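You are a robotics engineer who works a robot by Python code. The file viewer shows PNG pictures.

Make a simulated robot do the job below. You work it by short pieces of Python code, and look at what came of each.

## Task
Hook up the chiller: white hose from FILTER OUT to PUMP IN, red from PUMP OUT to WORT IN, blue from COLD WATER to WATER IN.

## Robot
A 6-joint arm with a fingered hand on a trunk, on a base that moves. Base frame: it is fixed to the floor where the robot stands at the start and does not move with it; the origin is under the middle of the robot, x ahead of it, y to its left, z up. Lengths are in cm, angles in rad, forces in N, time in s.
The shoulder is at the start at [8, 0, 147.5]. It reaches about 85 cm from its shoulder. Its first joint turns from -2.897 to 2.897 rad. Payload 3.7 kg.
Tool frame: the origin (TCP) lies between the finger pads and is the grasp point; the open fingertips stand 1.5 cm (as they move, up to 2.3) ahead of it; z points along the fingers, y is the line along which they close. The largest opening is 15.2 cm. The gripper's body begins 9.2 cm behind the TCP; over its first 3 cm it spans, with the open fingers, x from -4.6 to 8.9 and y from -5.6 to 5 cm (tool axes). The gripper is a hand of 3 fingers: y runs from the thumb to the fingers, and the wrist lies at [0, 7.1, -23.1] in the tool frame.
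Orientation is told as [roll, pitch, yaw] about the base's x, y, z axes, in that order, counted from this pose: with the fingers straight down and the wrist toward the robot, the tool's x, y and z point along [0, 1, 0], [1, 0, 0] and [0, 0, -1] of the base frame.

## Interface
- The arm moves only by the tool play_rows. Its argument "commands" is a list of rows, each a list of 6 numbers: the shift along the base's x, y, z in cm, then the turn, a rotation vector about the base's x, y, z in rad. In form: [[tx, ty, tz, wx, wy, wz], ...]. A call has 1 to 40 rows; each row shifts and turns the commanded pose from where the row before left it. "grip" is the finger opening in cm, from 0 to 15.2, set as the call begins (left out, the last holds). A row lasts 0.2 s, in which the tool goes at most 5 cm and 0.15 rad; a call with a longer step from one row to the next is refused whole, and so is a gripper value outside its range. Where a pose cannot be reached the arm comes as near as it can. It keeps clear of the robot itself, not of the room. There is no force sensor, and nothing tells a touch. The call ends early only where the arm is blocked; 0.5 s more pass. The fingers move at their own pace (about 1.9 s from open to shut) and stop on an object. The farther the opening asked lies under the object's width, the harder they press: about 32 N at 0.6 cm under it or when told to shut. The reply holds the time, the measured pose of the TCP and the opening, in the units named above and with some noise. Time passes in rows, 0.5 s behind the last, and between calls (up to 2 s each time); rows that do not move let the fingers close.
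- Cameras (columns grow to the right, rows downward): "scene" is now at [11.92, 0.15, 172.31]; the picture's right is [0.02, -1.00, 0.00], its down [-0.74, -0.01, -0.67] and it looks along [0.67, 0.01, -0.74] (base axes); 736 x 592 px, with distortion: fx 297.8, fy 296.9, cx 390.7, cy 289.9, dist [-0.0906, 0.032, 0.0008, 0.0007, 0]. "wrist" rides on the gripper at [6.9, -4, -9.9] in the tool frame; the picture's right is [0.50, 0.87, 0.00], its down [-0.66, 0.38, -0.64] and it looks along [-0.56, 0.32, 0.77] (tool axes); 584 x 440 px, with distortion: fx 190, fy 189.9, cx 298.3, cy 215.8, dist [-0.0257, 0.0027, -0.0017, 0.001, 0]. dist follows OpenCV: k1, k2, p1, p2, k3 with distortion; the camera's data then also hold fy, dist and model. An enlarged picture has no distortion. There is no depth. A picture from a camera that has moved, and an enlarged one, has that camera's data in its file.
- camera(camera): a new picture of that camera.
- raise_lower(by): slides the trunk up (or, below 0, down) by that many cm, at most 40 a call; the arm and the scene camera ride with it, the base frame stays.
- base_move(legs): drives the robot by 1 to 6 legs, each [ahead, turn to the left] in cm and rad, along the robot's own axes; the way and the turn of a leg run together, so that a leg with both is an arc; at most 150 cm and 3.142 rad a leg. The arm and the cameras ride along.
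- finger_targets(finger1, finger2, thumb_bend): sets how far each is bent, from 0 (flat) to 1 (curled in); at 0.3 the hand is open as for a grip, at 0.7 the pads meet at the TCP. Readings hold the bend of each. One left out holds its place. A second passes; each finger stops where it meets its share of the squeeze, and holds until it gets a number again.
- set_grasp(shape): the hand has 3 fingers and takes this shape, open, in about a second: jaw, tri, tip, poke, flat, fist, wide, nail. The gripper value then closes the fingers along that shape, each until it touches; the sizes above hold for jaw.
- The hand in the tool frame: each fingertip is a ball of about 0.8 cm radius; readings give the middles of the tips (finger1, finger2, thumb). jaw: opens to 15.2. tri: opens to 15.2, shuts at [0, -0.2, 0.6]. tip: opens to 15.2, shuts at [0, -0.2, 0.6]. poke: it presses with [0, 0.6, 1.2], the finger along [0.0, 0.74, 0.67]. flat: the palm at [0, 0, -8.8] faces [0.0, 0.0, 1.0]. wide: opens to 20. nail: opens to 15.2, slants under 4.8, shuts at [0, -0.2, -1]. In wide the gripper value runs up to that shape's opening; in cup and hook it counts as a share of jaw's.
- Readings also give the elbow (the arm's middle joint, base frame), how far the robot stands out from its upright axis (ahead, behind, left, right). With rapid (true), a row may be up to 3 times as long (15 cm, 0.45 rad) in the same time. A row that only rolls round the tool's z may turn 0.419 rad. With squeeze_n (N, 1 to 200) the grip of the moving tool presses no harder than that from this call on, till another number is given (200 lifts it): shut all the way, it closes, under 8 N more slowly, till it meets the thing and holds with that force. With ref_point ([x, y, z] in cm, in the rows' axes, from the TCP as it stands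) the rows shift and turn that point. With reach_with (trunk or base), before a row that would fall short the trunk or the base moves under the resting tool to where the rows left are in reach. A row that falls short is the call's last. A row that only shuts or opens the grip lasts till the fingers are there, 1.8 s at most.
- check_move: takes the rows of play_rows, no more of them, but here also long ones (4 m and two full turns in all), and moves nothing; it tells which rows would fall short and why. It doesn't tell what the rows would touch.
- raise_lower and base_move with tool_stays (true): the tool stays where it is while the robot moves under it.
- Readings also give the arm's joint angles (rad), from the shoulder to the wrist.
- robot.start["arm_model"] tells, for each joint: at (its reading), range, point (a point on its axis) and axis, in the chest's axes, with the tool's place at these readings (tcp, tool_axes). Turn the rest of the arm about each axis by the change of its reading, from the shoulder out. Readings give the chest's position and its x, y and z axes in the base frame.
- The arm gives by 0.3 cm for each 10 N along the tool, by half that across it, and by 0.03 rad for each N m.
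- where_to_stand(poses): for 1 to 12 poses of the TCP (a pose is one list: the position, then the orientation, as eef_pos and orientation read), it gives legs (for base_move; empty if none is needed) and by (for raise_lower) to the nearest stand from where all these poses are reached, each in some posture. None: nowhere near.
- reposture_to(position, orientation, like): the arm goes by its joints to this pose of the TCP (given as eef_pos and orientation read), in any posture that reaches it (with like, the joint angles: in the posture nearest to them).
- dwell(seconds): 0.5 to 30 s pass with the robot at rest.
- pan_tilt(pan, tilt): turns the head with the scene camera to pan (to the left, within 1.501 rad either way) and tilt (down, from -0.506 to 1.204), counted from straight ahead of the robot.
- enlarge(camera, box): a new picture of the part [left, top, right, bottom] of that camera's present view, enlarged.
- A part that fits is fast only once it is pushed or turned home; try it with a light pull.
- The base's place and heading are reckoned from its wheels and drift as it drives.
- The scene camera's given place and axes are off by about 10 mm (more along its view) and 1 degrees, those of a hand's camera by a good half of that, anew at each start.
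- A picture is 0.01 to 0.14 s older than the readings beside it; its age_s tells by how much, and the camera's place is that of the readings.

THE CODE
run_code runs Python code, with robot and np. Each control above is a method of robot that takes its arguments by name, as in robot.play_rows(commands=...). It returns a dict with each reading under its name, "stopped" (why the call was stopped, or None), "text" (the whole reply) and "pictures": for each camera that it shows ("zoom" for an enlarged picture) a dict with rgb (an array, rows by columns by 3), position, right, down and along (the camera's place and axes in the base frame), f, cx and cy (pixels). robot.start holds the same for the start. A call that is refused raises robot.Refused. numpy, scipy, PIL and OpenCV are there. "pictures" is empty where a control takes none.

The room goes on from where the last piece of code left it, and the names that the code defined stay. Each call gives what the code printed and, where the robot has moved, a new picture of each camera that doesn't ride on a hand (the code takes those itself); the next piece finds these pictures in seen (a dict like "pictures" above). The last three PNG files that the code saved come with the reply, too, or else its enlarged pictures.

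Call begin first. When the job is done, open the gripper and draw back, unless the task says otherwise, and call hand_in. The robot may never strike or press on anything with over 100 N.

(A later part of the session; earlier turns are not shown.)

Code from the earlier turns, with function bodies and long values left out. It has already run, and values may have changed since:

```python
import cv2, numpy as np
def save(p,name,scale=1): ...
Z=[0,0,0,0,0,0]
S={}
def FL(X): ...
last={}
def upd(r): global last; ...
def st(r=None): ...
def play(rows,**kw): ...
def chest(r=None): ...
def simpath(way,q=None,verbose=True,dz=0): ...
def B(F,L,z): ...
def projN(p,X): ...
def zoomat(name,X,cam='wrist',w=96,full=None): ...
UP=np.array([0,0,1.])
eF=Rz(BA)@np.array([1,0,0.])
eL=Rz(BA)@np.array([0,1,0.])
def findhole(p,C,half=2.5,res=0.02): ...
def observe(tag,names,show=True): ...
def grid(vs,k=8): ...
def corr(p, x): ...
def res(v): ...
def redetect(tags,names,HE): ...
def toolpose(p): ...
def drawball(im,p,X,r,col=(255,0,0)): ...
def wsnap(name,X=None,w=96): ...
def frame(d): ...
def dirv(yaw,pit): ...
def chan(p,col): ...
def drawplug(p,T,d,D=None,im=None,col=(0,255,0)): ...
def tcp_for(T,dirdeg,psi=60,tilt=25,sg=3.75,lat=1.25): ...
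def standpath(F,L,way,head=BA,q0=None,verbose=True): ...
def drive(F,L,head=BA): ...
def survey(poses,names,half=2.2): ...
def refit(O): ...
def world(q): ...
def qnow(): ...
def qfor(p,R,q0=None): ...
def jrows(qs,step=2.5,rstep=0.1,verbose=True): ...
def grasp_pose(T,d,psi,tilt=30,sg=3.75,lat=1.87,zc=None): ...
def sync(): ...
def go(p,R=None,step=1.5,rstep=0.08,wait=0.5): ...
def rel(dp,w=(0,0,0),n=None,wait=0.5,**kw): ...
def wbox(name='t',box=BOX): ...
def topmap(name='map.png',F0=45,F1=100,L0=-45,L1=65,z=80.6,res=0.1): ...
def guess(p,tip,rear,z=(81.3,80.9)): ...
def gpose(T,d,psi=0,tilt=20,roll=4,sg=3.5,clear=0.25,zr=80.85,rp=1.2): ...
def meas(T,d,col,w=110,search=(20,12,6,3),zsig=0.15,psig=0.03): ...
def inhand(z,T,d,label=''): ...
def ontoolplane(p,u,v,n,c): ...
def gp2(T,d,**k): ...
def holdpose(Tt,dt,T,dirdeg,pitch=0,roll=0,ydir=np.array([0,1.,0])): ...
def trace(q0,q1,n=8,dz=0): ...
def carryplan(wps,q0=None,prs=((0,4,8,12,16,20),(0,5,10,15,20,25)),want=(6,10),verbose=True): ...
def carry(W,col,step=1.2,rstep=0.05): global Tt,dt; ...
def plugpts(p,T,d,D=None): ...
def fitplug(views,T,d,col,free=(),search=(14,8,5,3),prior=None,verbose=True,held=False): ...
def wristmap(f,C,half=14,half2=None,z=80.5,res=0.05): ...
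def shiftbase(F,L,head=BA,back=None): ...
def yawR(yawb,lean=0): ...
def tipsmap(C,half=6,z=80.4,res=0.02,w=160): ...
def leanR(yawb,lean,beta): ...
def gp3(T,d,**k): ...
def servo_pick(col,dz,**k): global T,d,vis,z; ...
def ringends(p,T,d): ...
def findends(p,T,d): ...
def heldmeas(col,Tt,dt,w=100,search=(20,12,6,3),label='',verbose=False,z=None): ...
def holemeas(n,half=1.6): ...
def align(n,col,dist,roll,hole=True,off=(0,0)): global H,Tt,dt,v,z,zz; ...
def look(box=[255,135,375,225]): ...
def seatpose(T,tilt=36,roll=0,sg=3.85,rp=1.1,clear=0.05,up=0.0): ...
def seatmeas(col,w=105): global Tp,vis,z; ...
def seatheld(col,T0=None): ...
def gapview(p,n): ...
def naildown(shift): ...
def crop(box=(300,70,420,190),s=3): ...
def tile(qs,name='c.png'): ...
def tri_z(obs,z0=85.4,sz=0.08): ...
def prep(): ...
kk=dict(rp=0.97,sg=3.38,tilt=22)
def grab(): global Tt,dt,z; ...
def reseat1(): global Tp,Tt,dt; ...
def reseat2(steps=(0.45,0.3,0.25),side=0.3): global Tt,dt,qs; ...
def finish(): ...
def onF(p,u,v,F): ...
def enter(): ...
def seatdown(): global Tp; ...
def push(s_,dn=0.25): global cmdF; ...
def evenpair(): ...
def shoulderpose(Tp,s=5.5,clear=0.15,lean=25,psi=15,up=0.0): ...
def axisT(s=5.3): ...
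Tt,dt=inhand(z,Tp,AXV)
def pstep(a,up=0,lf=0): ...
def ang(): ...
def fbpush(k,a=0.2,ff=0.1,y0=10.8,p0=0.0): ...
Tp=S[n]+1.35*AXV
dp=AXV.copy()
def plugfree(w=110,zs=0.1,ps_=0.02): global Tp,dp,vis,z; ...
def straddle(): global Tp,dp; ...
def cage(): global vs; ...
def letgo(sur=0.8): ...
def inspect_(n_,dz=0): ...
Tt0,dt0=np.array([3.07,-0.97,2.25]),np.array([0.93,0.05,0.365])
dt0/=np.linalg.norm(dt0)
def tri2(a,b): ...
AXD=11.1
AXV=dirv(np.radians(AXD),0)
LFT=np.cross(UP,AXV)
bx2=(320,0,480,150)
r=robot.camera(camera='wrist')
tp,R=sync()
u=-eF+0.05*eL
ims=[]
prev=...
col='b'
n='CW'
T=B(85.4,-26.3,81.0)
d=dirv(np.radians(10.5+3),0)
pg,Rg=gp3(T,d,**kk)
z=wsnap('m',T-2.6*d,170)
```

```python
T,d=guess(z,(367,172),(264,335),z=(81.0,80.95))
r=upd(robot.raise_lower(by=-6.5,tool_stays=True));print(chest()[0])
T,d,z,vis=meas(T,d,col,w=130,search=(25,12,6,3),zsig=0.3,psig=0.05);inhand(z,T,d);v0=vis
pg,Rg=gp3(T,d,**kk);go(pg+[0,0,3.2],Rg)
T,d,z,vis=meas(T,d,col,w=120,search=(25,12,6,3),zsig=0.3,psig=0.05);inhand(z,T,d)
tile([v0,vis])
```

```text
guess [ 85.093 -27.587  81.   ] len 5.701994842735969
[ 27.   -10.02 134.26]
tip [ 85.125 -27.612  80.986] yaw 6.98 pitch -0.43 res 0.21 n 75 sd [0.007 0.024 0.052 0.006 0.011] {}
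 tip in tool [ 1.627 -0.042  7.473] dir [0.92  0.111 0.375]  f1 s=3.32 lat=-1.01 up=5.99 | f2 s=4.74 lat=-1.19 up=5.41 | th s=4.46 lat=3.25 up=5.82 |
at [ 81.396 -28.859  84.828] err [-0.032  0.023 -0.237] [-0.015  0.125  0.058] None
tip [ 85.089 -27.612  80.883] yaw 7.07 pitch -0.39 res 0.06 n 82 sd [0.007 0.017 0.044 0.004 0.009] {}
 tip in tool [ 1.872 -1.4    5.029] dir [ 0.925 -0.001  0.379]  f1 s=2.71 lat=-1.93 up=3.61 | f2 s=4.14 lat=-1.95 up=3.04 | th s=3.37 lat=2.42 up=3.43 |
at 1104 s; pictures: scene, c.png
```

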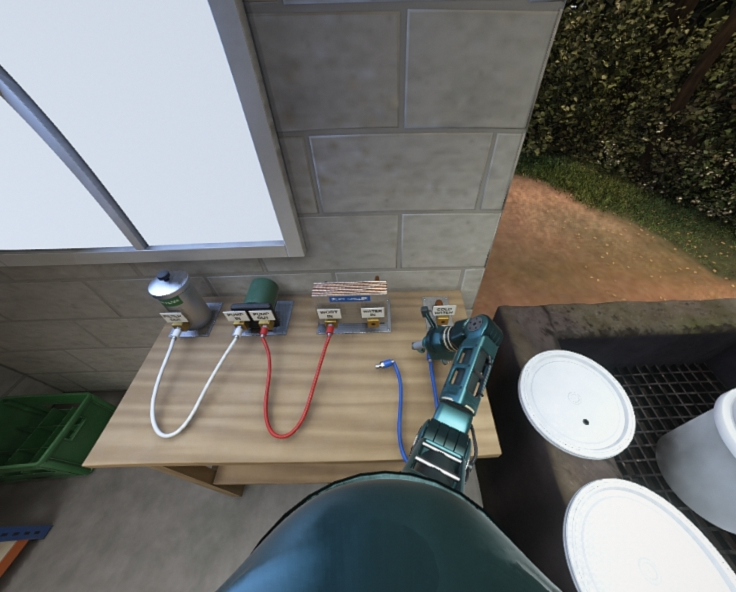

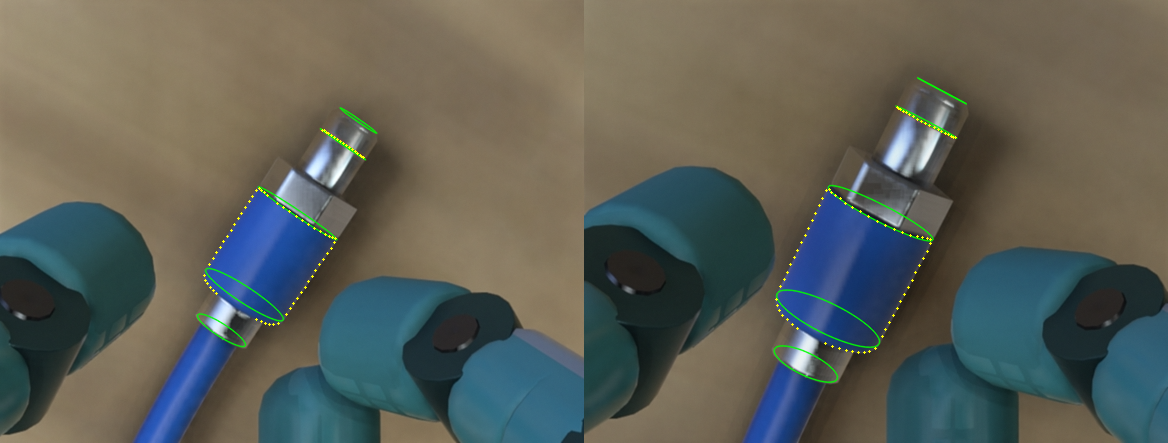

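```python
servo_pick(col,1.6,**kk);servo_pick(col,0.5,**kk);v1=vis;servo_pick(col,-0.05,**kk)
tile([v1,vis]);print(FL(last['eef_pos']))
```

```text
tip [ 85.097 -27.559  80.948] yaw 7.16 pitch -0.46 res 0.16 n 84 sd [0.006 0.014 0.034 0.004 0.007] {}
 tip in tool [ 2.387 -1.535  3.736] dir [ 0.925 -0.001  0.379]  f1 s=2.69 lat=-2.04 up=2.22 | f2 s=4.13 lat=-2.06 up=1.64 | th s=3.35 lat=2.32 up=2.03 |
tip [ 85.033 -27.265  81.17 ] yaw 9.87 pitch 4.27 res 0.24 n 73 sd [0.006 0.012 0.04  0.003 0.007] {}
 tip in tool [ 2.836 -1.779  2.311] dir [ 0.949 -0.05   0.311]  f1 s=2.61 lat=-2.13 up=0.92 | f2 s=4.09 lat=-2.08 up=0.45 | th s=3.08 lat=2.25 up=0.77 |
tip [ 85.118 -27.112  81.348] yaw 10.07 pitch 4.05 res 0.19 n 66 sd [0.006 0.012 0.036 0.003 0.006] {}
 tip in tool [ 3.131 -1.574  1.849] dir [ 0.952 -0.008  0.305]  f1 s=2.66 lat=-2.03 up=0.40 | f2 s=4.15 lat=-1.96 up=-0.08 | th s=3.30 lat=2.33 up=0.26 |
[ 81.53  -28.729  81.86 ]
at 1108 s; pictures: scene, c.png
```

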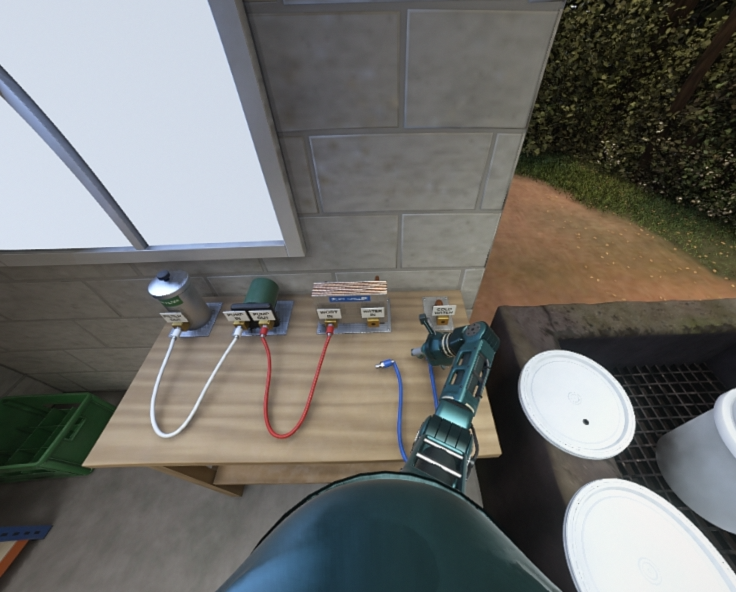

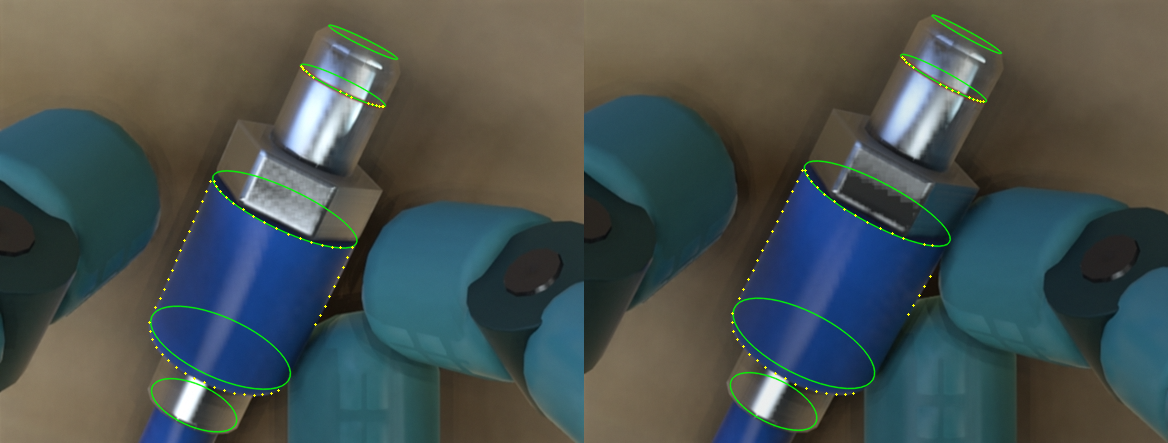

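```python
grab()
```

```text
tip in tool [ 3.131 -1.574  1.849] dir [ 0.952 -0.008  0.305]  f1 s=2.66 lat=-2.03 up=0.40 | f2 s=4.15 lat=-1.96 up=-0.08 | th s=3.30 lat=2.33 up=0.26 |
[[0.91, 0.45, 0.78], [-0.9, 0.52, 0.68], [-0.02, -2.5, 1.0]]
 tip in tool [ 3.003 -0.977  2.31 ] dir [0.925 0.046 0.377]  f1 s=2.45 lat=-1.55 up=0.60 | f2 s=4.16 lat=-1.69 up=0.01 | th s=3.36 lat=1.37 up=0.09 |
 tip in tool [ 3.001 -0.977  2.321] dir [0.927 0.044 0.373]  f1 s=2.45 lat=-1.55 up=0.62 | f2 s=4.16 lat=-1.68 up=0.04 | th s=3.36 lat=1.37 up=0.12 |
at 1111 s; pictures: scene, c.png
```

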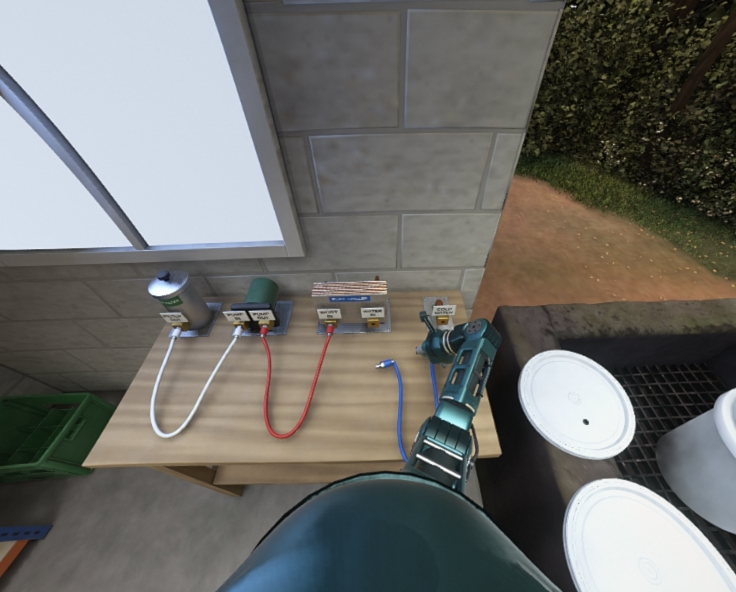

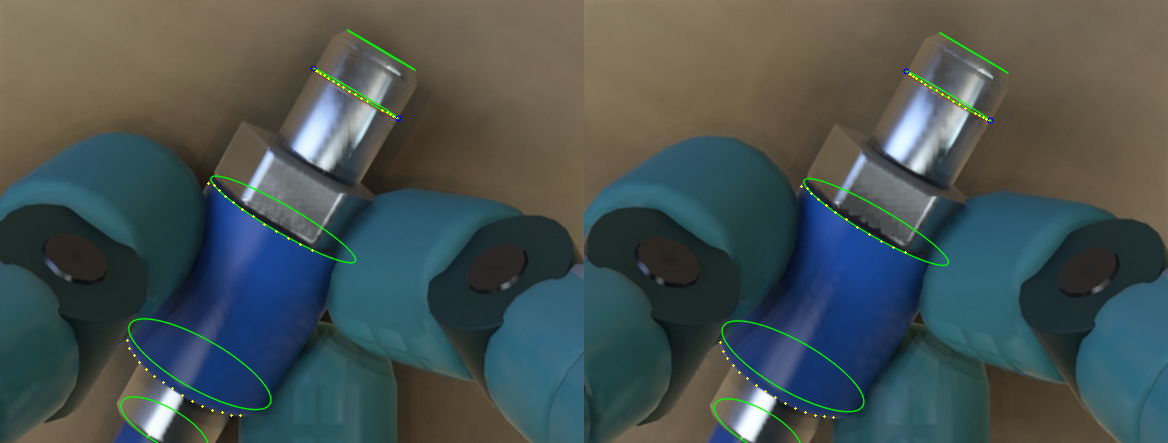

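```python
n='CW'
W=[holdpose(Tt,dt,B(85.3,-28.5,84),AXD-2,0,4),holdpose(Tt,dt,S[n]-5.2*AXV,AXD,0,8)]
simpath(W+[holdpose(Tt,dt,S[n]+2*AXV,AXD,0,8)])
carry(W,col)
hv1=align(n,col,4.0,8)
hv2=align(n,col,3.0,8)
hv3=align(n,col,2.7,8)
tile([hv1,hv2,hv3],'v.png')
r=robot.camera(camera='wrist'); save(r['pictures']['wrist'],'w0.png',2)
```

```text
[ 85.7 -14.1  85.1] [ 0.462  0.484  0.     1.269  0.726 -1.733  1.064] minmargin 0.27 sing 1.73 True
   [ 86.7 -17.6  86.6] [ 0.501  0.542  0.     1.238  0.667 -1.784  0.995] minmargin 0.22 sing 1.76 True
   [ 93.8 -16.2  86.6] [ 0.434  0.82   0.     0.706  0.652 -1.542  0.892] minmargin 0.29 sing 1.54 True
 tip in tool [ 3.01  -0.977  2.301] dir [0.929 0.044 0.367]  f1 s=2.45 lat=-1.49 up=0.74 | f2 s=4.16 lat=-1.67 up=0.18 | th s=3.36 lat=1.38 up=0.01 |
 tip in tool [ 3.016 -0.976  2.293] dir [0.93  0.044 0.365]  f1 s=2.45 lat=-1.43 up=0.84 | f2 s=4.16 lat=-1.66 up=0.30 | th s=3.36 lat=1.38 up=-0.09 |
tip [ 85.66  -32.09   85.425] yaw 11.12 pitch 0.57 res 0.06 n 62 sd [0.004 0.015 0.029 0.004 0.006] {}
 tip in tool [ 3.014 -0.974  2.296] dir [0.93  0.044 0.365]  f1 s=2.45 lat=-1.43 up=0.84 | f2 s=4.16 lat=-1.65 up=0.30 | th s=3.36 lat=1.38 up=-0.09 |
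hole R 0.709 e 0.009 plane [ 90.842 -31.868  85.546] size [ 90.924 -31.952  85.354] z [ 90.883 -31.91   85.45 ]
hole - tip: along 5.25 left 0.10 up -0.02
tip [ 86.916 -31.969  85.379] yaw 11.14 pitch 0.3 res 0.23 n 62 sd [0.004 0.015 0.03  0.004 0.007] {}
 tip in tool [ 3.017 -0.978  2.291] dir [0.931 0.044 0.363]  f1 s=2.45 lat=-1.44 up=0.84 | f2 s=4.17 lat=-1.66 up=0.30 | th s=3.36 lat=1.38 up=-0.09 |
hole R 0.706 e 0.006 plane [ 90.842 -31.824  85.637] size [ 90.923 -31.937  85.386] z [ 90.902 -31.908  85.45 ]
hole - tip: along 4.00 left 0.00 up 0.04
tip [ 87.841 -32.011  85.446] yaw 11.14 pitch -0.13 res 0.04 n 62 sd [0.004 0.015 0.029 0.004 0.007] {}
 tip in tool [ 3.017 -0.978  2.288] dir [0.931 0.043 0.362]  f1 s=2.45 lat=-1.43 up=0.86 | f2 s=4.17 lat=-1.65 up=0.32 | th s=3.36 lat=1.38 up=-0.10 |
hole R 0.727 e 0.01 plane [ 90.842 -32.025  85.369] size [ 90.814 -31.97   85.489] z [ 90.823 -31.988  85.45 ]
hole - tip: along 2.98 left 0.00 up 0.02
at 1117 s; pictures: scene, v.png, w0.png
```

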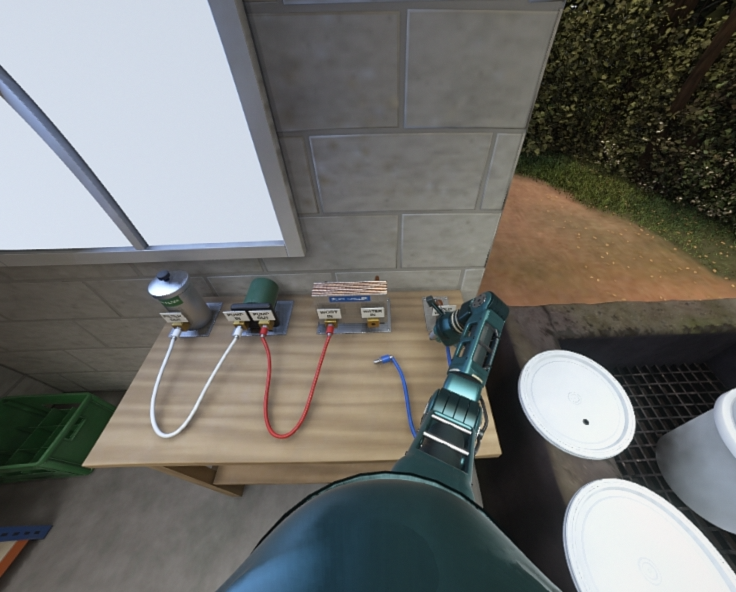

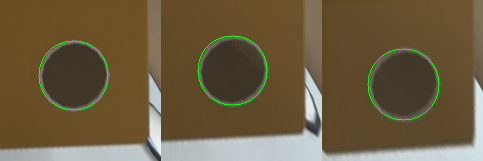

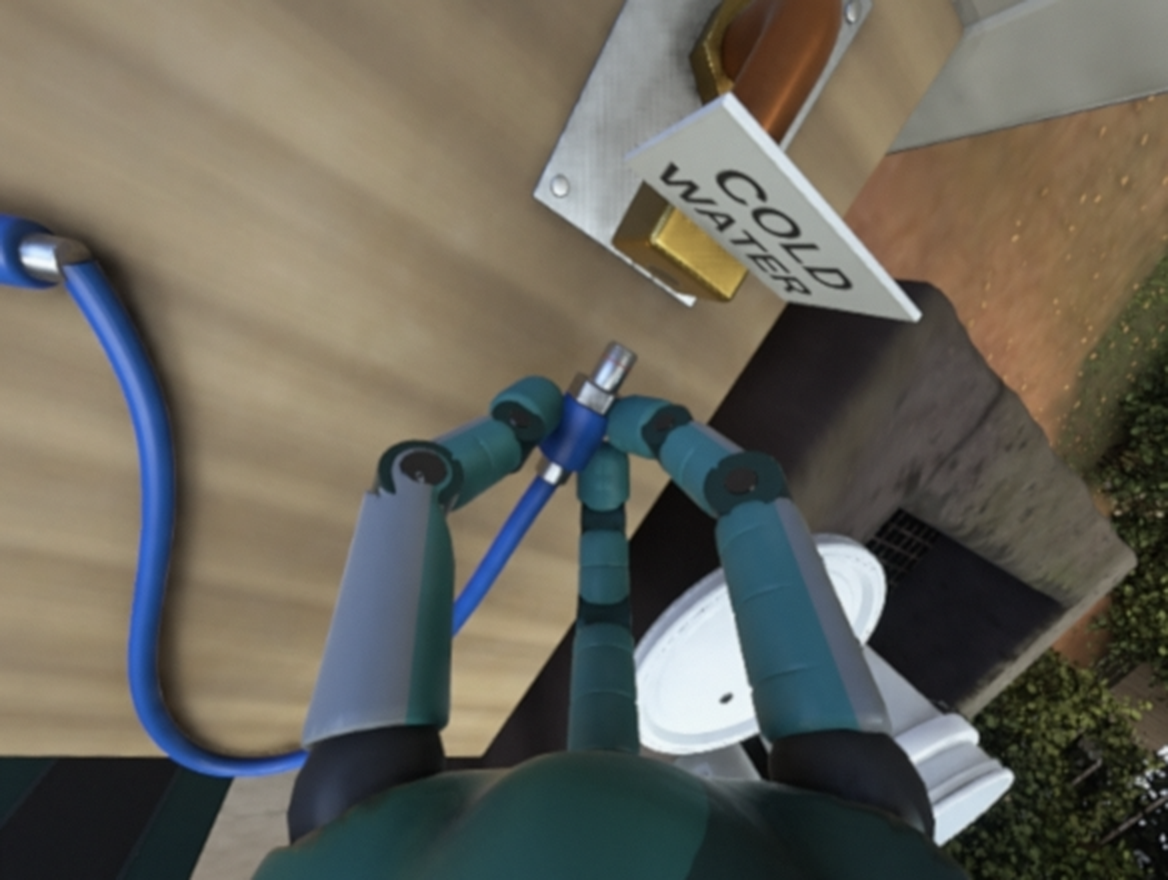

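```python
S['CW']=B(90.87,-31.95,85.44)
enter()
qs=[]
for s_ in (0.4,0.35,0.3):
    rel(s_*AXV);qs.append(look())
tile(qs,'v.png')
```

```text
tip [ 90.623 -31.968  85.579] eef [ 87.043 -33.005  86.72 ] [[0.91, 0.45, 0.78], [-0.9, 0.52, 0.68], [-0.02, -2.5, 1.0]] None
tip [ 90.988 -31.991  85.359] eef [ 87.398 -33.01   86.81 ] [[0.91, 0.45, 0.78], [-0.9, 0.52, 0.68], [-0.02, -2.5, 1.0]] None
tip [ 91.435 -32.003  85.448] eef [ 87.77  -33.089  86.69 ] [[0.91, 0.45, 0.78], [-0.9, 0.52, 0.68], [-0.02, -2.5, 1.0]] None
tip [ 91.635 -31.949  85.434] eef [ 88.158 -32.917  86.66 ] [[0.91, 0.45, 0.78], [-0.9, 0.52, 0.68], [-0.02, -2.5, 1.0]] None
tip [ 91.937 -32.043  85.463] eef [ 88.401 -33.033  86.72 ] [[0.91, 0.45, 0.78], [-0.91, 0.47, 0.72], [-0.02, -2.5, 1.0]] None
tip [ 92.09  -32.015  85.311] eef [ 88.521 -32.984  86.63 ] [[0.9, 0.42, 0.66], [-0.98, 0.52, 0.69], [-0.06, -2.57, 0.94]] None
at 1124 s; pictures: scene, c.png, v.png
```

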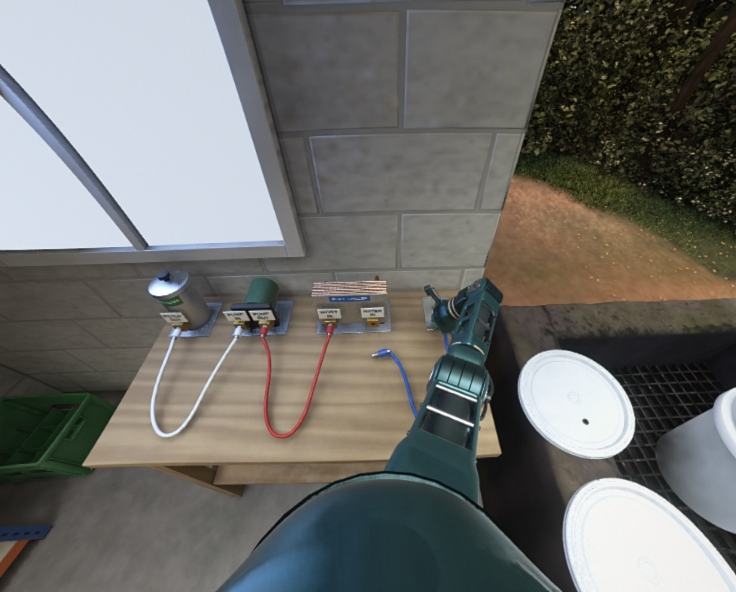

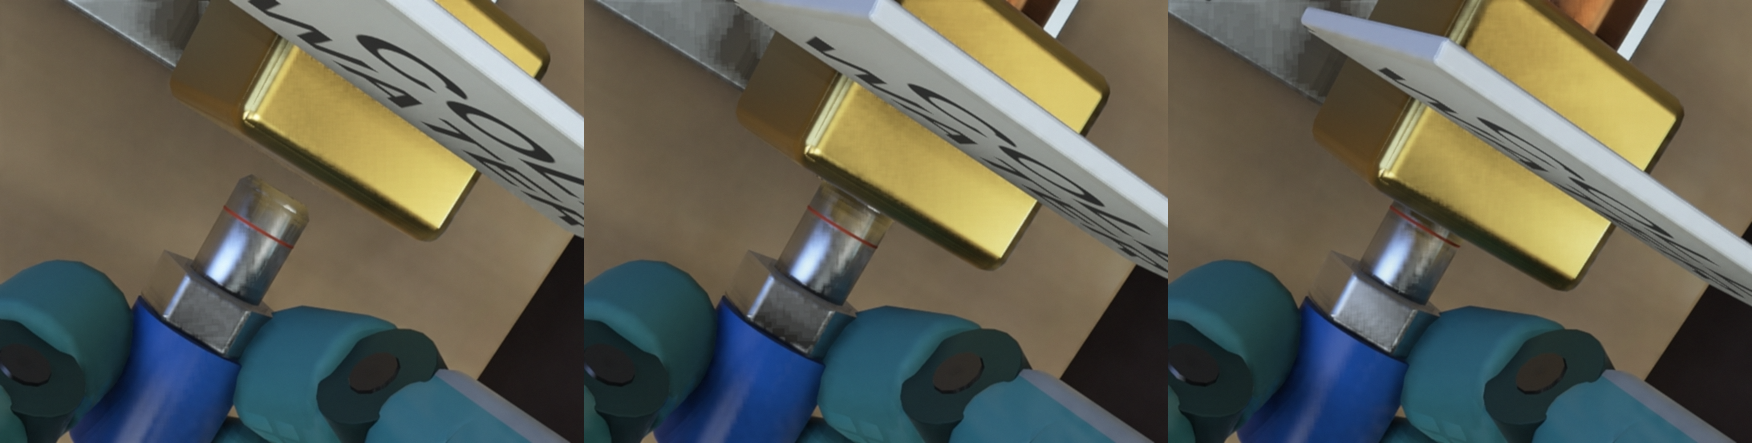

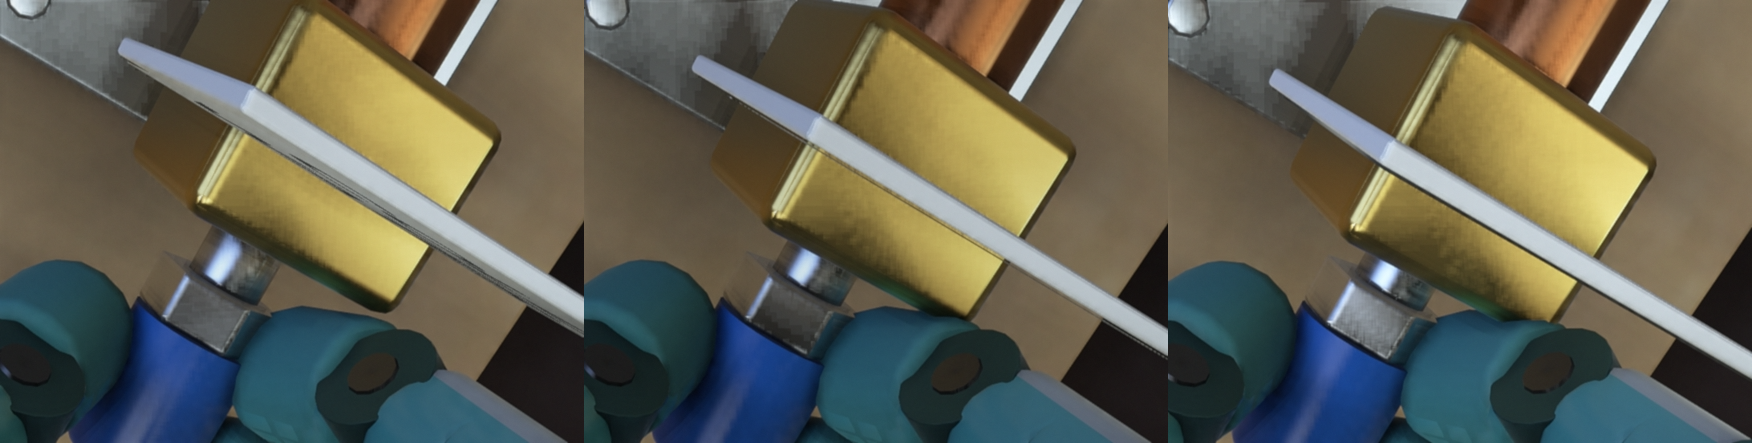

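```python
rel(-0.45*AXV)
upd(robot.finger_targets(thumb_bend=0.52))
rel(-0.45*LFT-0.3*AXV);rel([0,0,3.5]-1.5*AXV)
straddle()
```

```text
[ 88.1 -17.5  91.9] [ 0.568  0.548  0.     1.347  0.904 -1.718  1.317] minmargin 0.25 sing 1.72 True
   [ 90.  -17.1  85.9] [ 0.546  0.596  0.     1.033  0.889 -1.533  1.123] minmargin 0.35 sing 1.53 True
   [ 92.  -16.8  85.9] [ 0.524  0.67   0.     0.893  0.891 -1.475  1.085] minmargin 0.53 sing 1.48 True
at [ 83.293 -33.418  92.077] err [-0.112 -0.135  0.186] [ 0.073 -0.318 -0.102] None
at [ 85.512 -33.248  88.024] err [ 0.107  0.014 -0.067] [ 0.1    0.251 -0.056] None
n 56 depth 1.13 yaw 9.5 pitch 1.3 tip in tool [ 4.289 -2.435  5.164] dir [ 0.893 -0.212  0.398]  f1 s=5.61 lat=-1.99 up=2.56 | f2 s=10.24 lat=-2.70 up=0.53 | th s=5.26 lat=2.39 up=2.76 |
n 57 depth 1.14 yaw 9.7 pitch 1.6 tip in tool [ 5.279 -2.615  2.959] dir [ 0.894 -0.216  0.393]  f1 s=5.66 lat=-1.89 up=0.16 | f2 s=10.30 lat=-2.58 up=-1.84 | th s=5.30 lat=2.49 up=0.36 |
at 1138 s; pictures: scene, c.png
```

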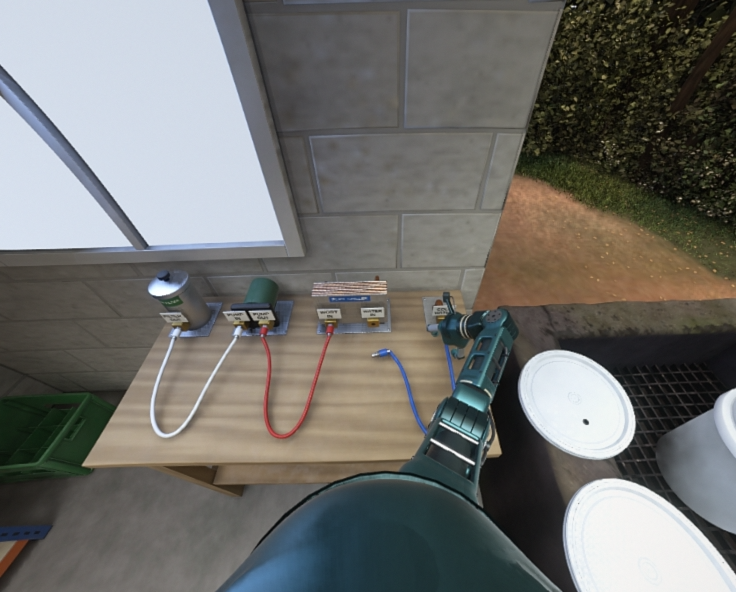

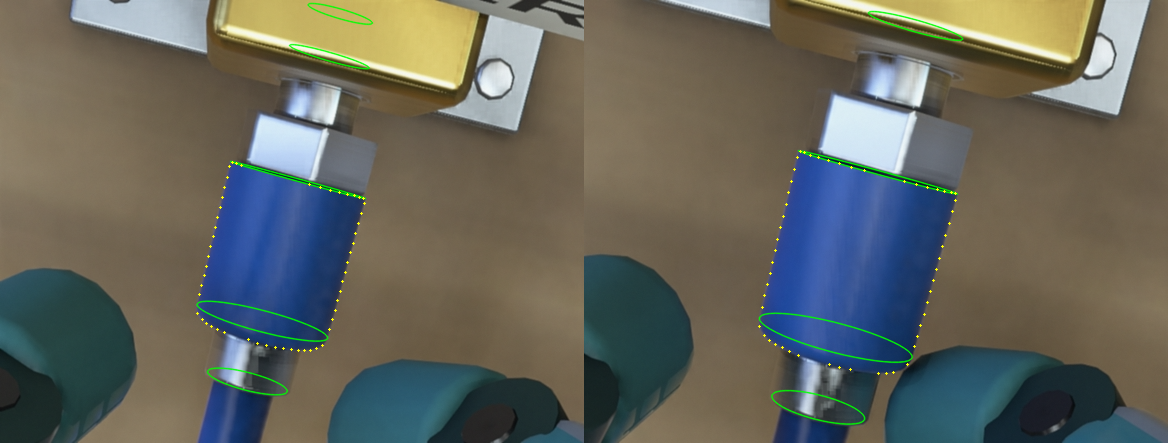

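```python
cage()
vs=[]
fbpush(4,a=0.25,ff=0.06,y0=11.0)
tile([v[:,100:520] for v in vs],'v.png')
```

```text
n 51 depth 1.15 yaw 8.5 pitch 1.6 tip in tool [ 5.35  -2.056  2.968] dir [ 0.898 -0.198  0.392]  f1 s=5.47 lat=-1.43 up=0.11 | f2 s=10.21 lat=-2.23 up=-1.79 | th s=5.71 lat=1.16 up=0.06 |
[0.72, 0.28, 0.61] [-0.01, -2.07, 0.69] [ 85.808 -32.532  85.67 ]
n 43 depth 1.09 yaw 8.3 pitch 1.2 tip in tool [ 5.279 -2.002  2.854] dir [ 0.898 -0.192  0.396]  f1 s=5.42 lat=-1.28 up=0.08 | f2 s=10.07 lat=-2.23 up=-1.92 | th s=5.59 lat=1.17 up=-0.03 |
[[0.48, 0.31, 0.33], [-4.01, 2.31, 0.58], [-0.02, -1.98, 0.71]] [ 85.99  -32.596  85.54 ]
n 51 depth 1.19 yaw 8.1 pitch -2.3 tip in tool [ 5.149 -1.967  2.715] dir [ 0.872 -0.183  0.455]  f1 s=5.57 lat=-1.26 up=-0.19 | f2 s=9.74 lat=-2.25 up=-2.62 | th s=5.42 lat=1.09 up=-0.49 |
[0.59, 0.28, 0.23] [0.05, -1.75, 0.55] [ 86.048 -32.668  85.4  ]
n 43 depth 1.15 yaw 9.9 pitch -3.6 tip in tool [ 5.084 -1.979  2.518] dir [ 0.856 -0.21   0.473]  f1 s=5.40 lat=-1.12 up=-0.31 | f2 s=9.60 lat=-1.97 up=-2.97 | th s=5.29 lat=0.98 up=-0.59 |
   depth 1.15
[0.34, 0.25, 0.33] [0.05, -1.75, 0.55] [ 86.217 -32.689  85.28 ]
n 47 depth 1.03 yaw 11.0 pitch -2.2 tip in tool [ 5.052 -2.059  2.291] dir [ 0.862 -0.23   0.451]  f1 s=5.48 lat=-1.01 up=-0.57 | f2 s=9.59 lat=-1.88 up=-2.93 | th s=5.17 lat=0.99 up=-0.66 |
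   depth 1.03
[0.38, 0.23, 0.16] [-0.07, -1.36, 0.33] [ 86.395 -32.661  84.94 ]
n 36 depth 1.14 yaw 11.6 pitch -4.1 tip in tool [ 5.043 -1.969  1.971] dir [ 0.846 -0.235  0.479]  f1 s=5.33 lat=-0.88 up=-0.84 | f2 s=9.33 lat=-1.73 up=-3.49 | th s=5.25 lat=0.77 up=-1.00 |
   depth 1.14
[0.22, 0.12, 0.31] [-0.01, -1.29, 0.21] [ 86.529 -32.706  84.75 ]
n 45 depth 1.18 yaw 12.1 pitch -2.6 tip in tool [ 5.021 -1.978  1.734] dir [ 0.856 -0.246  0.455]  f1 s=5.27 lat=-0.70 up=-1.09 | f2 s=9.31 lat=-1.65 up=-3.45 | th s=5.17 lat=0.72 up=-0.94 |
   depth 1.18
at 1147 s; pictures: scene, c.png, v.png
```

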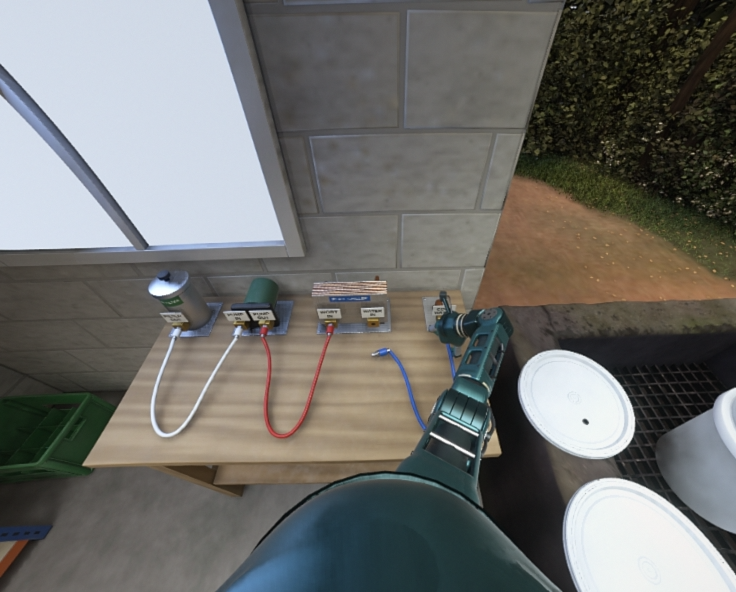

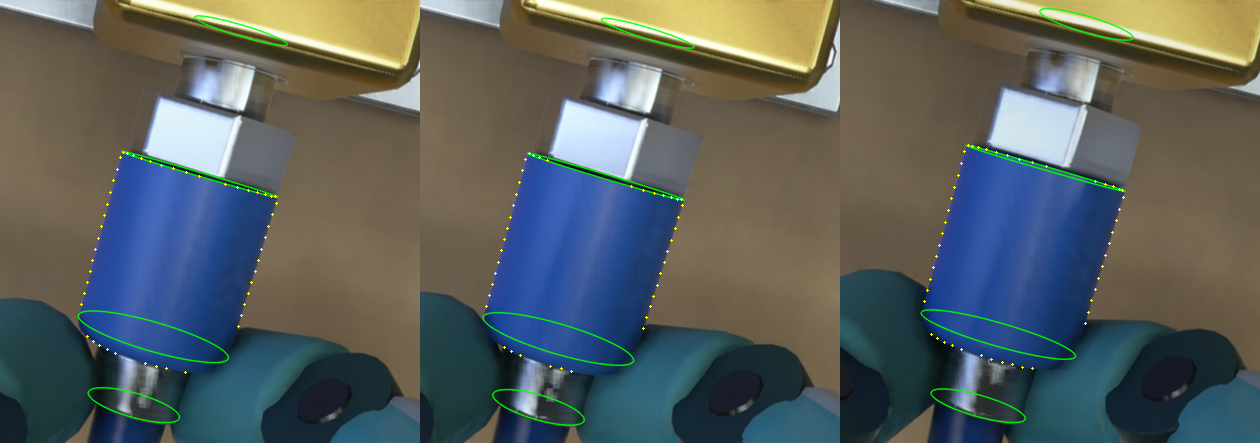

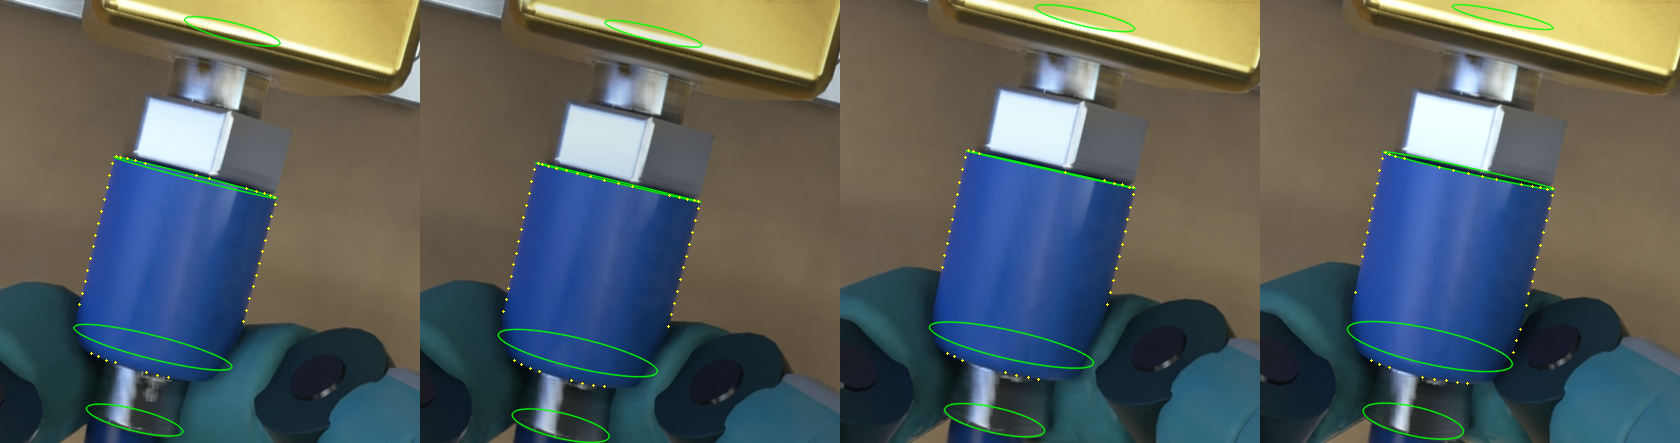

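```python
rel(-0.8*AXV)
upd(robot.finger_targets(finger1=0.665,thumb_bend=0.54))
rel(-0.3*AXV-0.3*LFT);rel([0,0,1.3])
upd(robot.finger_targets(finger1=0.70));print(last['fingertips'],FL(last['eef_pos']))
plugfree();v0=vis
def cage(up0=0.35):
    global vs
    tp,R=z['tool'];w=tp+R@np.array(last['fingertips'][0])-Tp;lf=np.cross(UP,dp);lf/=np.linalg.norm(lf);up=np.cross(dp,lf)
    rel((-w@dp-5.65)*AXV+(-1.38-w@lf)*LFT+(up0-w@up)*UP)
    upd(robot.finger_targets(thumb_bend=0.635));vs=[]
    plugfree();vs.append(vis)
    pstep(0.35,0.05)
    upd(robot.finger_targets(finger1=0.73,thumb_bend=0.66));print(last['fingertips'],FL(last['eef_pos']))
    plugfree();vs.append(vis)
    tile([v[:,100:520] for v in vs])
save(v0,'v.png')
```

```text
[[0.67, 0.46, 0.55], [-4.01, 2.31, 0.58], [0.02, -3.93, 0.58]] [ 85.853 -33.059  86.38 ]
n 48 depth 1.15 yaw 11.5 pitch 1.7 tip in tool [ 4.799 -2.316  3.41 ] dir [ 0.887 -0.245  0.391]  f1 s=5.46 lat=-1.57 up=0.80 | f2 s=10.05 lat=-2.13 up=-1.18 | th s=4.95 lat=2.83 up=0.95 |
at 1153 s; pictures: scene, v.png
```

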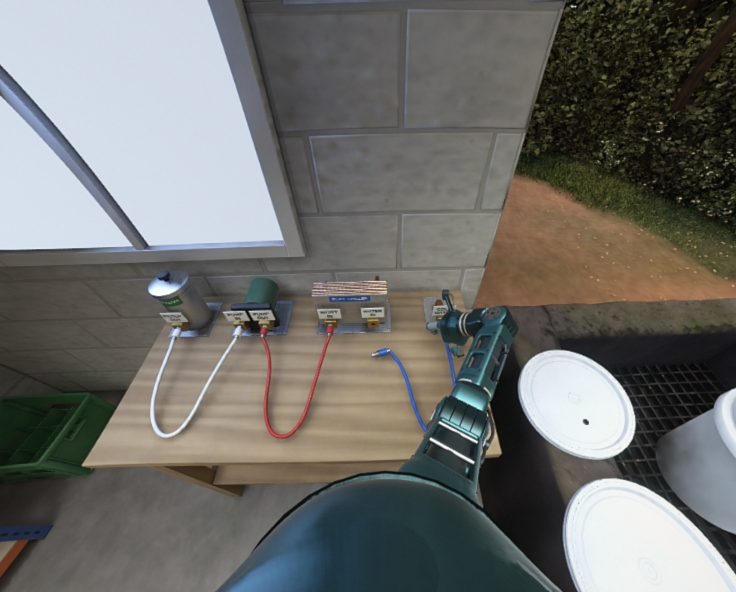

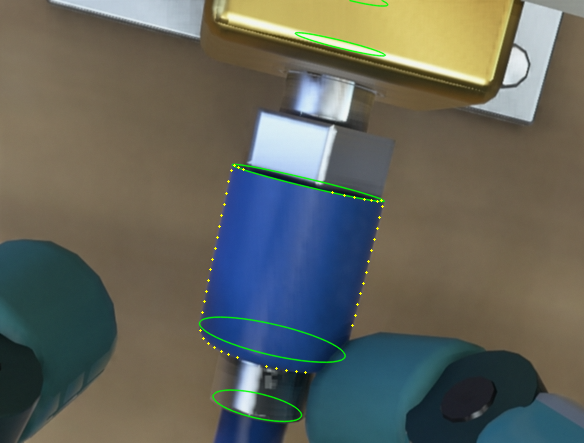

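```python
cage(0.33)
```

```text
n 45 depth 1.19 yaw 9.5 pitch 2.5 tip in tool [ 5.054 -2.396  3.139] dir [ 0.899 -0.214  0.382]  f1 s=5.83 lat=-1.50 up=0.34 | f2 s=10.14 lat=-2.47 up=-1.43 | th s=5.47 lat=1.33 up=0.46 |
[0.91, 0.48, 0.74] [0.06, -2.14, 0.51] [ 85.743 -32.937  85.73 ]
n 50 depth 1.11 yaw 12.4 pitch 2.5 tip in tool [ 5.075 -2.28   3.026] dir [ 0.887 -0.262  0.38 ]  f1 s=5.29 lat=-1.46 up=0.32 | f2 s=10.19 lat=-1.85 up=-1.52 | th s=5.44 lat=1.30 up=0.46 |
[[0.47, 0.31, 0.44], [-4.01, 2.31, 0.58], [0.02, -1.96, 0.52]] [ 85.95  -32.813  85.89 ]
n 46 depth 1.10 yaw 10.6 pitch 2.9 tip in tool [ 4.863 -2.215  2.999] dir [ 0.896 -0.234  0.377]  f1 s=5.49 lat=-1.33 up=0.53 | f2 s=9.92 lat=-2.14 up=-1.43 | th s=5.33 lat=0.98 up=0.50 |
at 1160 s; pictures: scene, c.png
```

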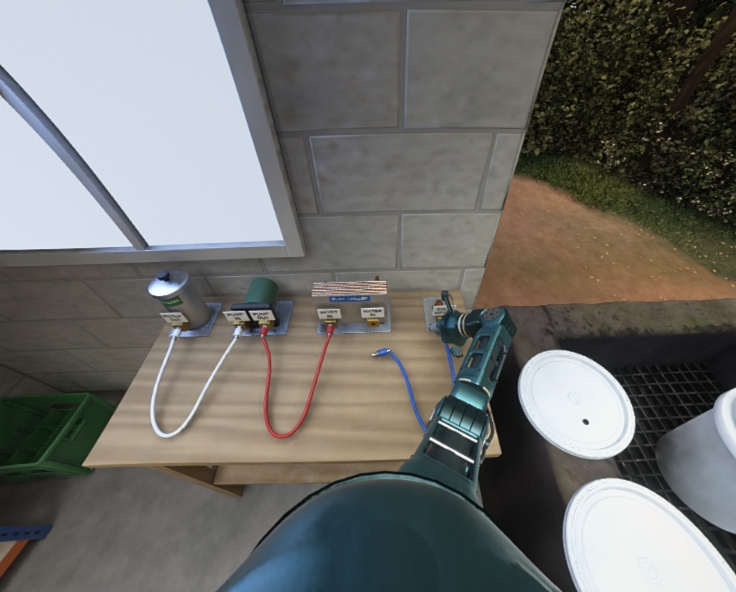

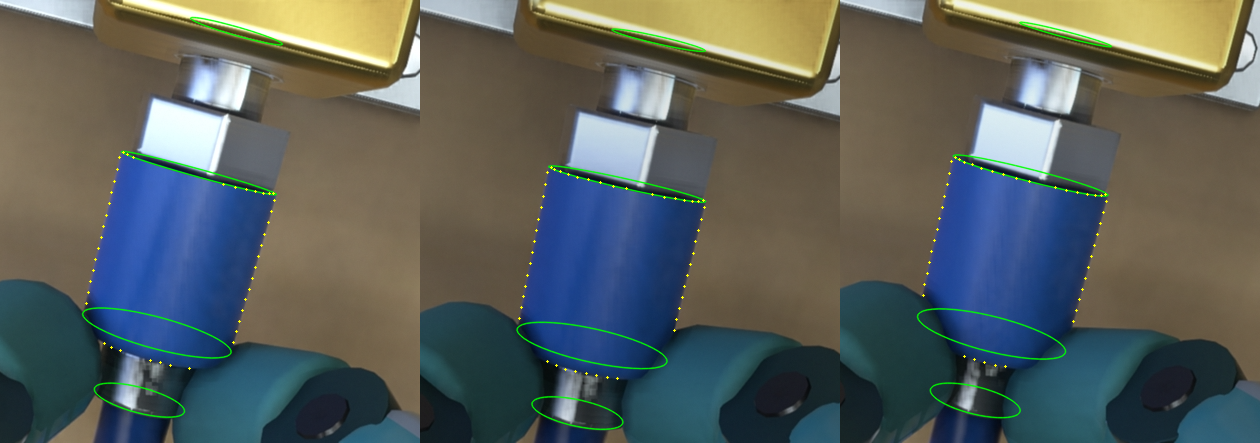

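```python
vs=[]
fbpush(4,a=0.25,ff=0.04,y0=11.0,p0=0.3)
tile([v[:,100:520] for v in vs],'v.png')
```

```text
[0.57, 0.26, 0.22] [0.01, -1.75, 0.65] [ 86.017 -32.723  86.2  ]
n 43 depth 1.10 yaw 11.5 pitch 4.3 tip in tool [ 4.699 -2.056  3.299] dir [ 0.903 -0.248  0.352]  f1 s=5.38 lat=-1.13 up=1.27 | f2 s=9.90 lat=-1.91 up=-0.80 | th s=5.24 lat=0.95 up=0.85 |
   depth 1.1
[-0.05, -0.01, -0.19] [-0.07, -1.21, 0.43] [ 86.355 -32.491  86.52 ]
n 41 depth 1.12 yaw 13.0 pitch 4.6 tip in tool [ 4.421 -1.623  3.398] dir [ 0.9   -0.269  0.343]  f1 s=5.69 lat=-0.24 up=1.75 | f2 s=9.61 lat=-1.36 up=-0.49 | th s=5.17 lat=0.91 up=1.26 |
   depth 1.12
[0.4, 0.23, 0.2] [0.0, -1.56, 0.71] [ 86.337 -32.478  86.98 ]
n 42 depth 1.09 yaw 12.6 pitch 4.5 tip in tool [ 4.281 -1.687  3.732] dir [ 0.9   -0.269  0.344]  f1 s=5.22 lat=-0.70 up=1.86 | f2 s=9.62 lat=-1.46 up=-0.14 | th s=4.93 lat=1.12 up=1.40 |
   depth 1.09
[-0.11, -0.13, -0.13] [0.0, -1.56, 0.71] [ 87.092 -32.577  87.07 ]
n 34 depth 1.06 yaw 11.7 pitch 4.0 tip in tool [ 3.547 -1.474  3.568] dir [ 0.9   -0.251  0.356]  f1 s=4.95 lat=-0.29 up=2.08 | f2 s=8.82 lat=-1.62 up=-0.15 | th s=4.19 lat=1.05 up=1.45 |
   depth 1.06
at 1164 s; pictures: scene, v.png
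```

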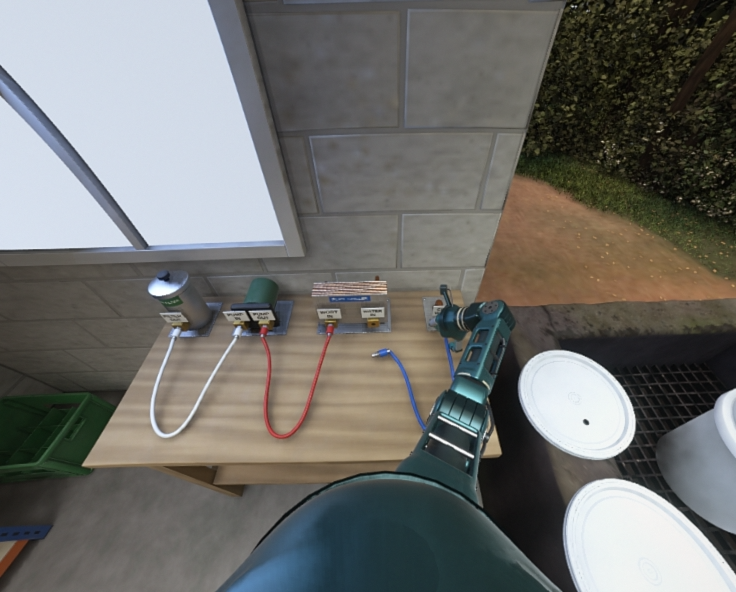

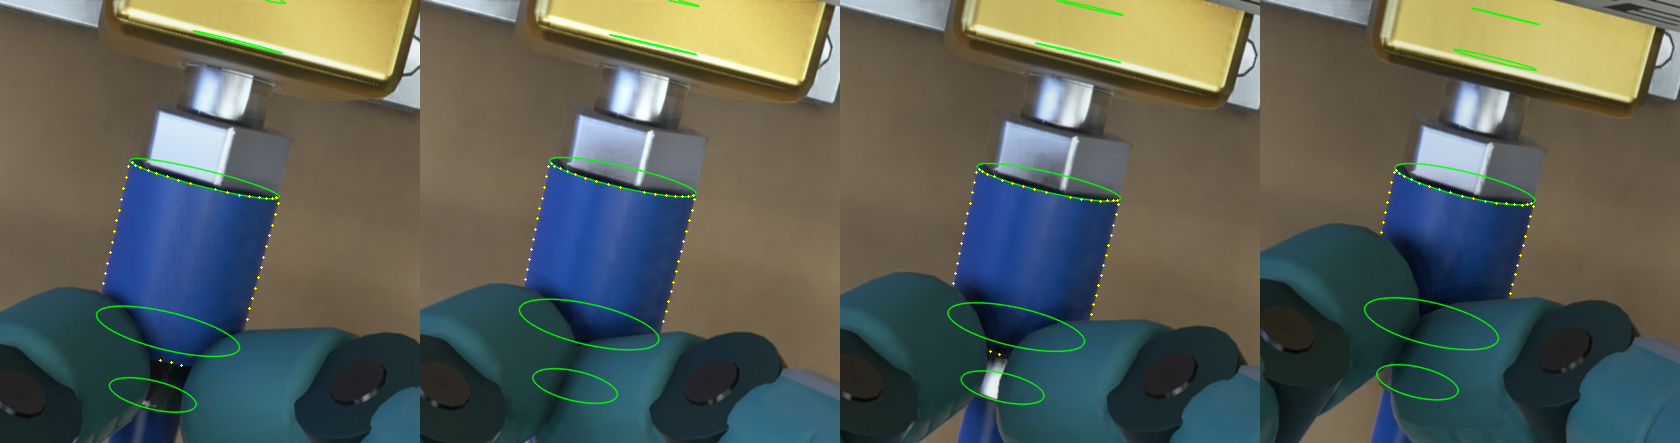

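```python
upd(robot.finger_targets(finger1=0.665,thumb_bend=0.54))
rel(-1.5*AXV-0.5*LFT);rel([0,0,-0.8])
upd(robot.finger_targets(finger1=0.70));print(last['fingertips'],FL(last['eef_pos']))
plugfree();v0=vis
def ups():
    tp,R=z['tool'];lf=np.cross(UP,dp);lf/=np.linalg.norm(lf);up=np.cross(dp,lf)
    return np.mean([(tp+R@np.array(last['fingertips'][i])-Tp)@up for i in (0,2)])
def fbpush(k,a=0.2,ff=0.1,y0=10.8,p0=0.0,g=0.07):
    for i in range(k):
        y_,p_=ang();T0=Tp.copy();u0=ups()
        if not -0.2<u0<0.56: print('tips off the middle',round(u0,2));break
        pstep(a,ff+np.clip(g*(p_-p0),-0.18,0.18),np.clip(0.094*(y_-y0),-0.15,0.15))
        print('   depth',round((Tp-S[n])@AXV,2),'tips up',round(ups(),2))
        if (Tp-T0)@AXV>0.25: break
cage(0.2);print(ups())
```

```text
[[0.7, 0.33, 0.61], [-4.01, 2.31, 0.58], [-0.01, -3.88, 0.58]] [ 85.562 -33.036  86.2  ]
n 50 depth 1.11 yaw 11.6 pitch 3.1 tip in tool [ 5.083 -2.31   3.496] dir [ 0.894 -0.249  0.372]  f1 s=5.65 lat=-1.36 up=0.86 | f2 s=10.37 lat=-2.02 up=-0.99 | th s=5.25 lat=2.89 up=1.01 |
n 48 depth 1.05 yaw 12.4 pitch 2.5 tip in tool [ 5.272 -2.363  2.874] dir [ 0.888 -0.26   0.38 ]  f1 s=5.50 lat=-1.47 up=-0.02 | f2 s=10.33 lat=-1.91 up=-1.73 | th s=5.66 lat=1.32 up=0.15 |
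[0.67, 0.37, 0.6] [0.06, -2.31, 0.71] [ 85.883 -33.065  85.74 ]
n 42 depth 0.97 yaw 11.4 pitch 2.2 tip in tool [ 4.959 -2.338  2.896] dir [ 0.889 -0.245  0.387]  f1 s=5.36 lat=-1.47 up=0.25 | f2 s=10.01 lat=-2.12 up=-1.67 | th s=5.21 lat=1.27 up=0.17 |
[[0.73, 0.44, 0.49], [-4.01, 2.31, 0.58], [-0.03, -1.89, 0.79]] [ 85.81 -32.96  85.8 ]
n 45 depth 1.10 yaw 13.0 pitch 4.1 tip in tool [ 5.048 -2.274  2.893] dir [ 0.893 -0.274  0.357]  f1 s=5.46 lat=-1.32 up=0.51 | f2 s=10.17 lat=-1.75 up=-1.37 | th s=5.39 lat=1.13 up=0.17 |
0.3411685753558459
at 1175 s; pictures: scene, c.png
```

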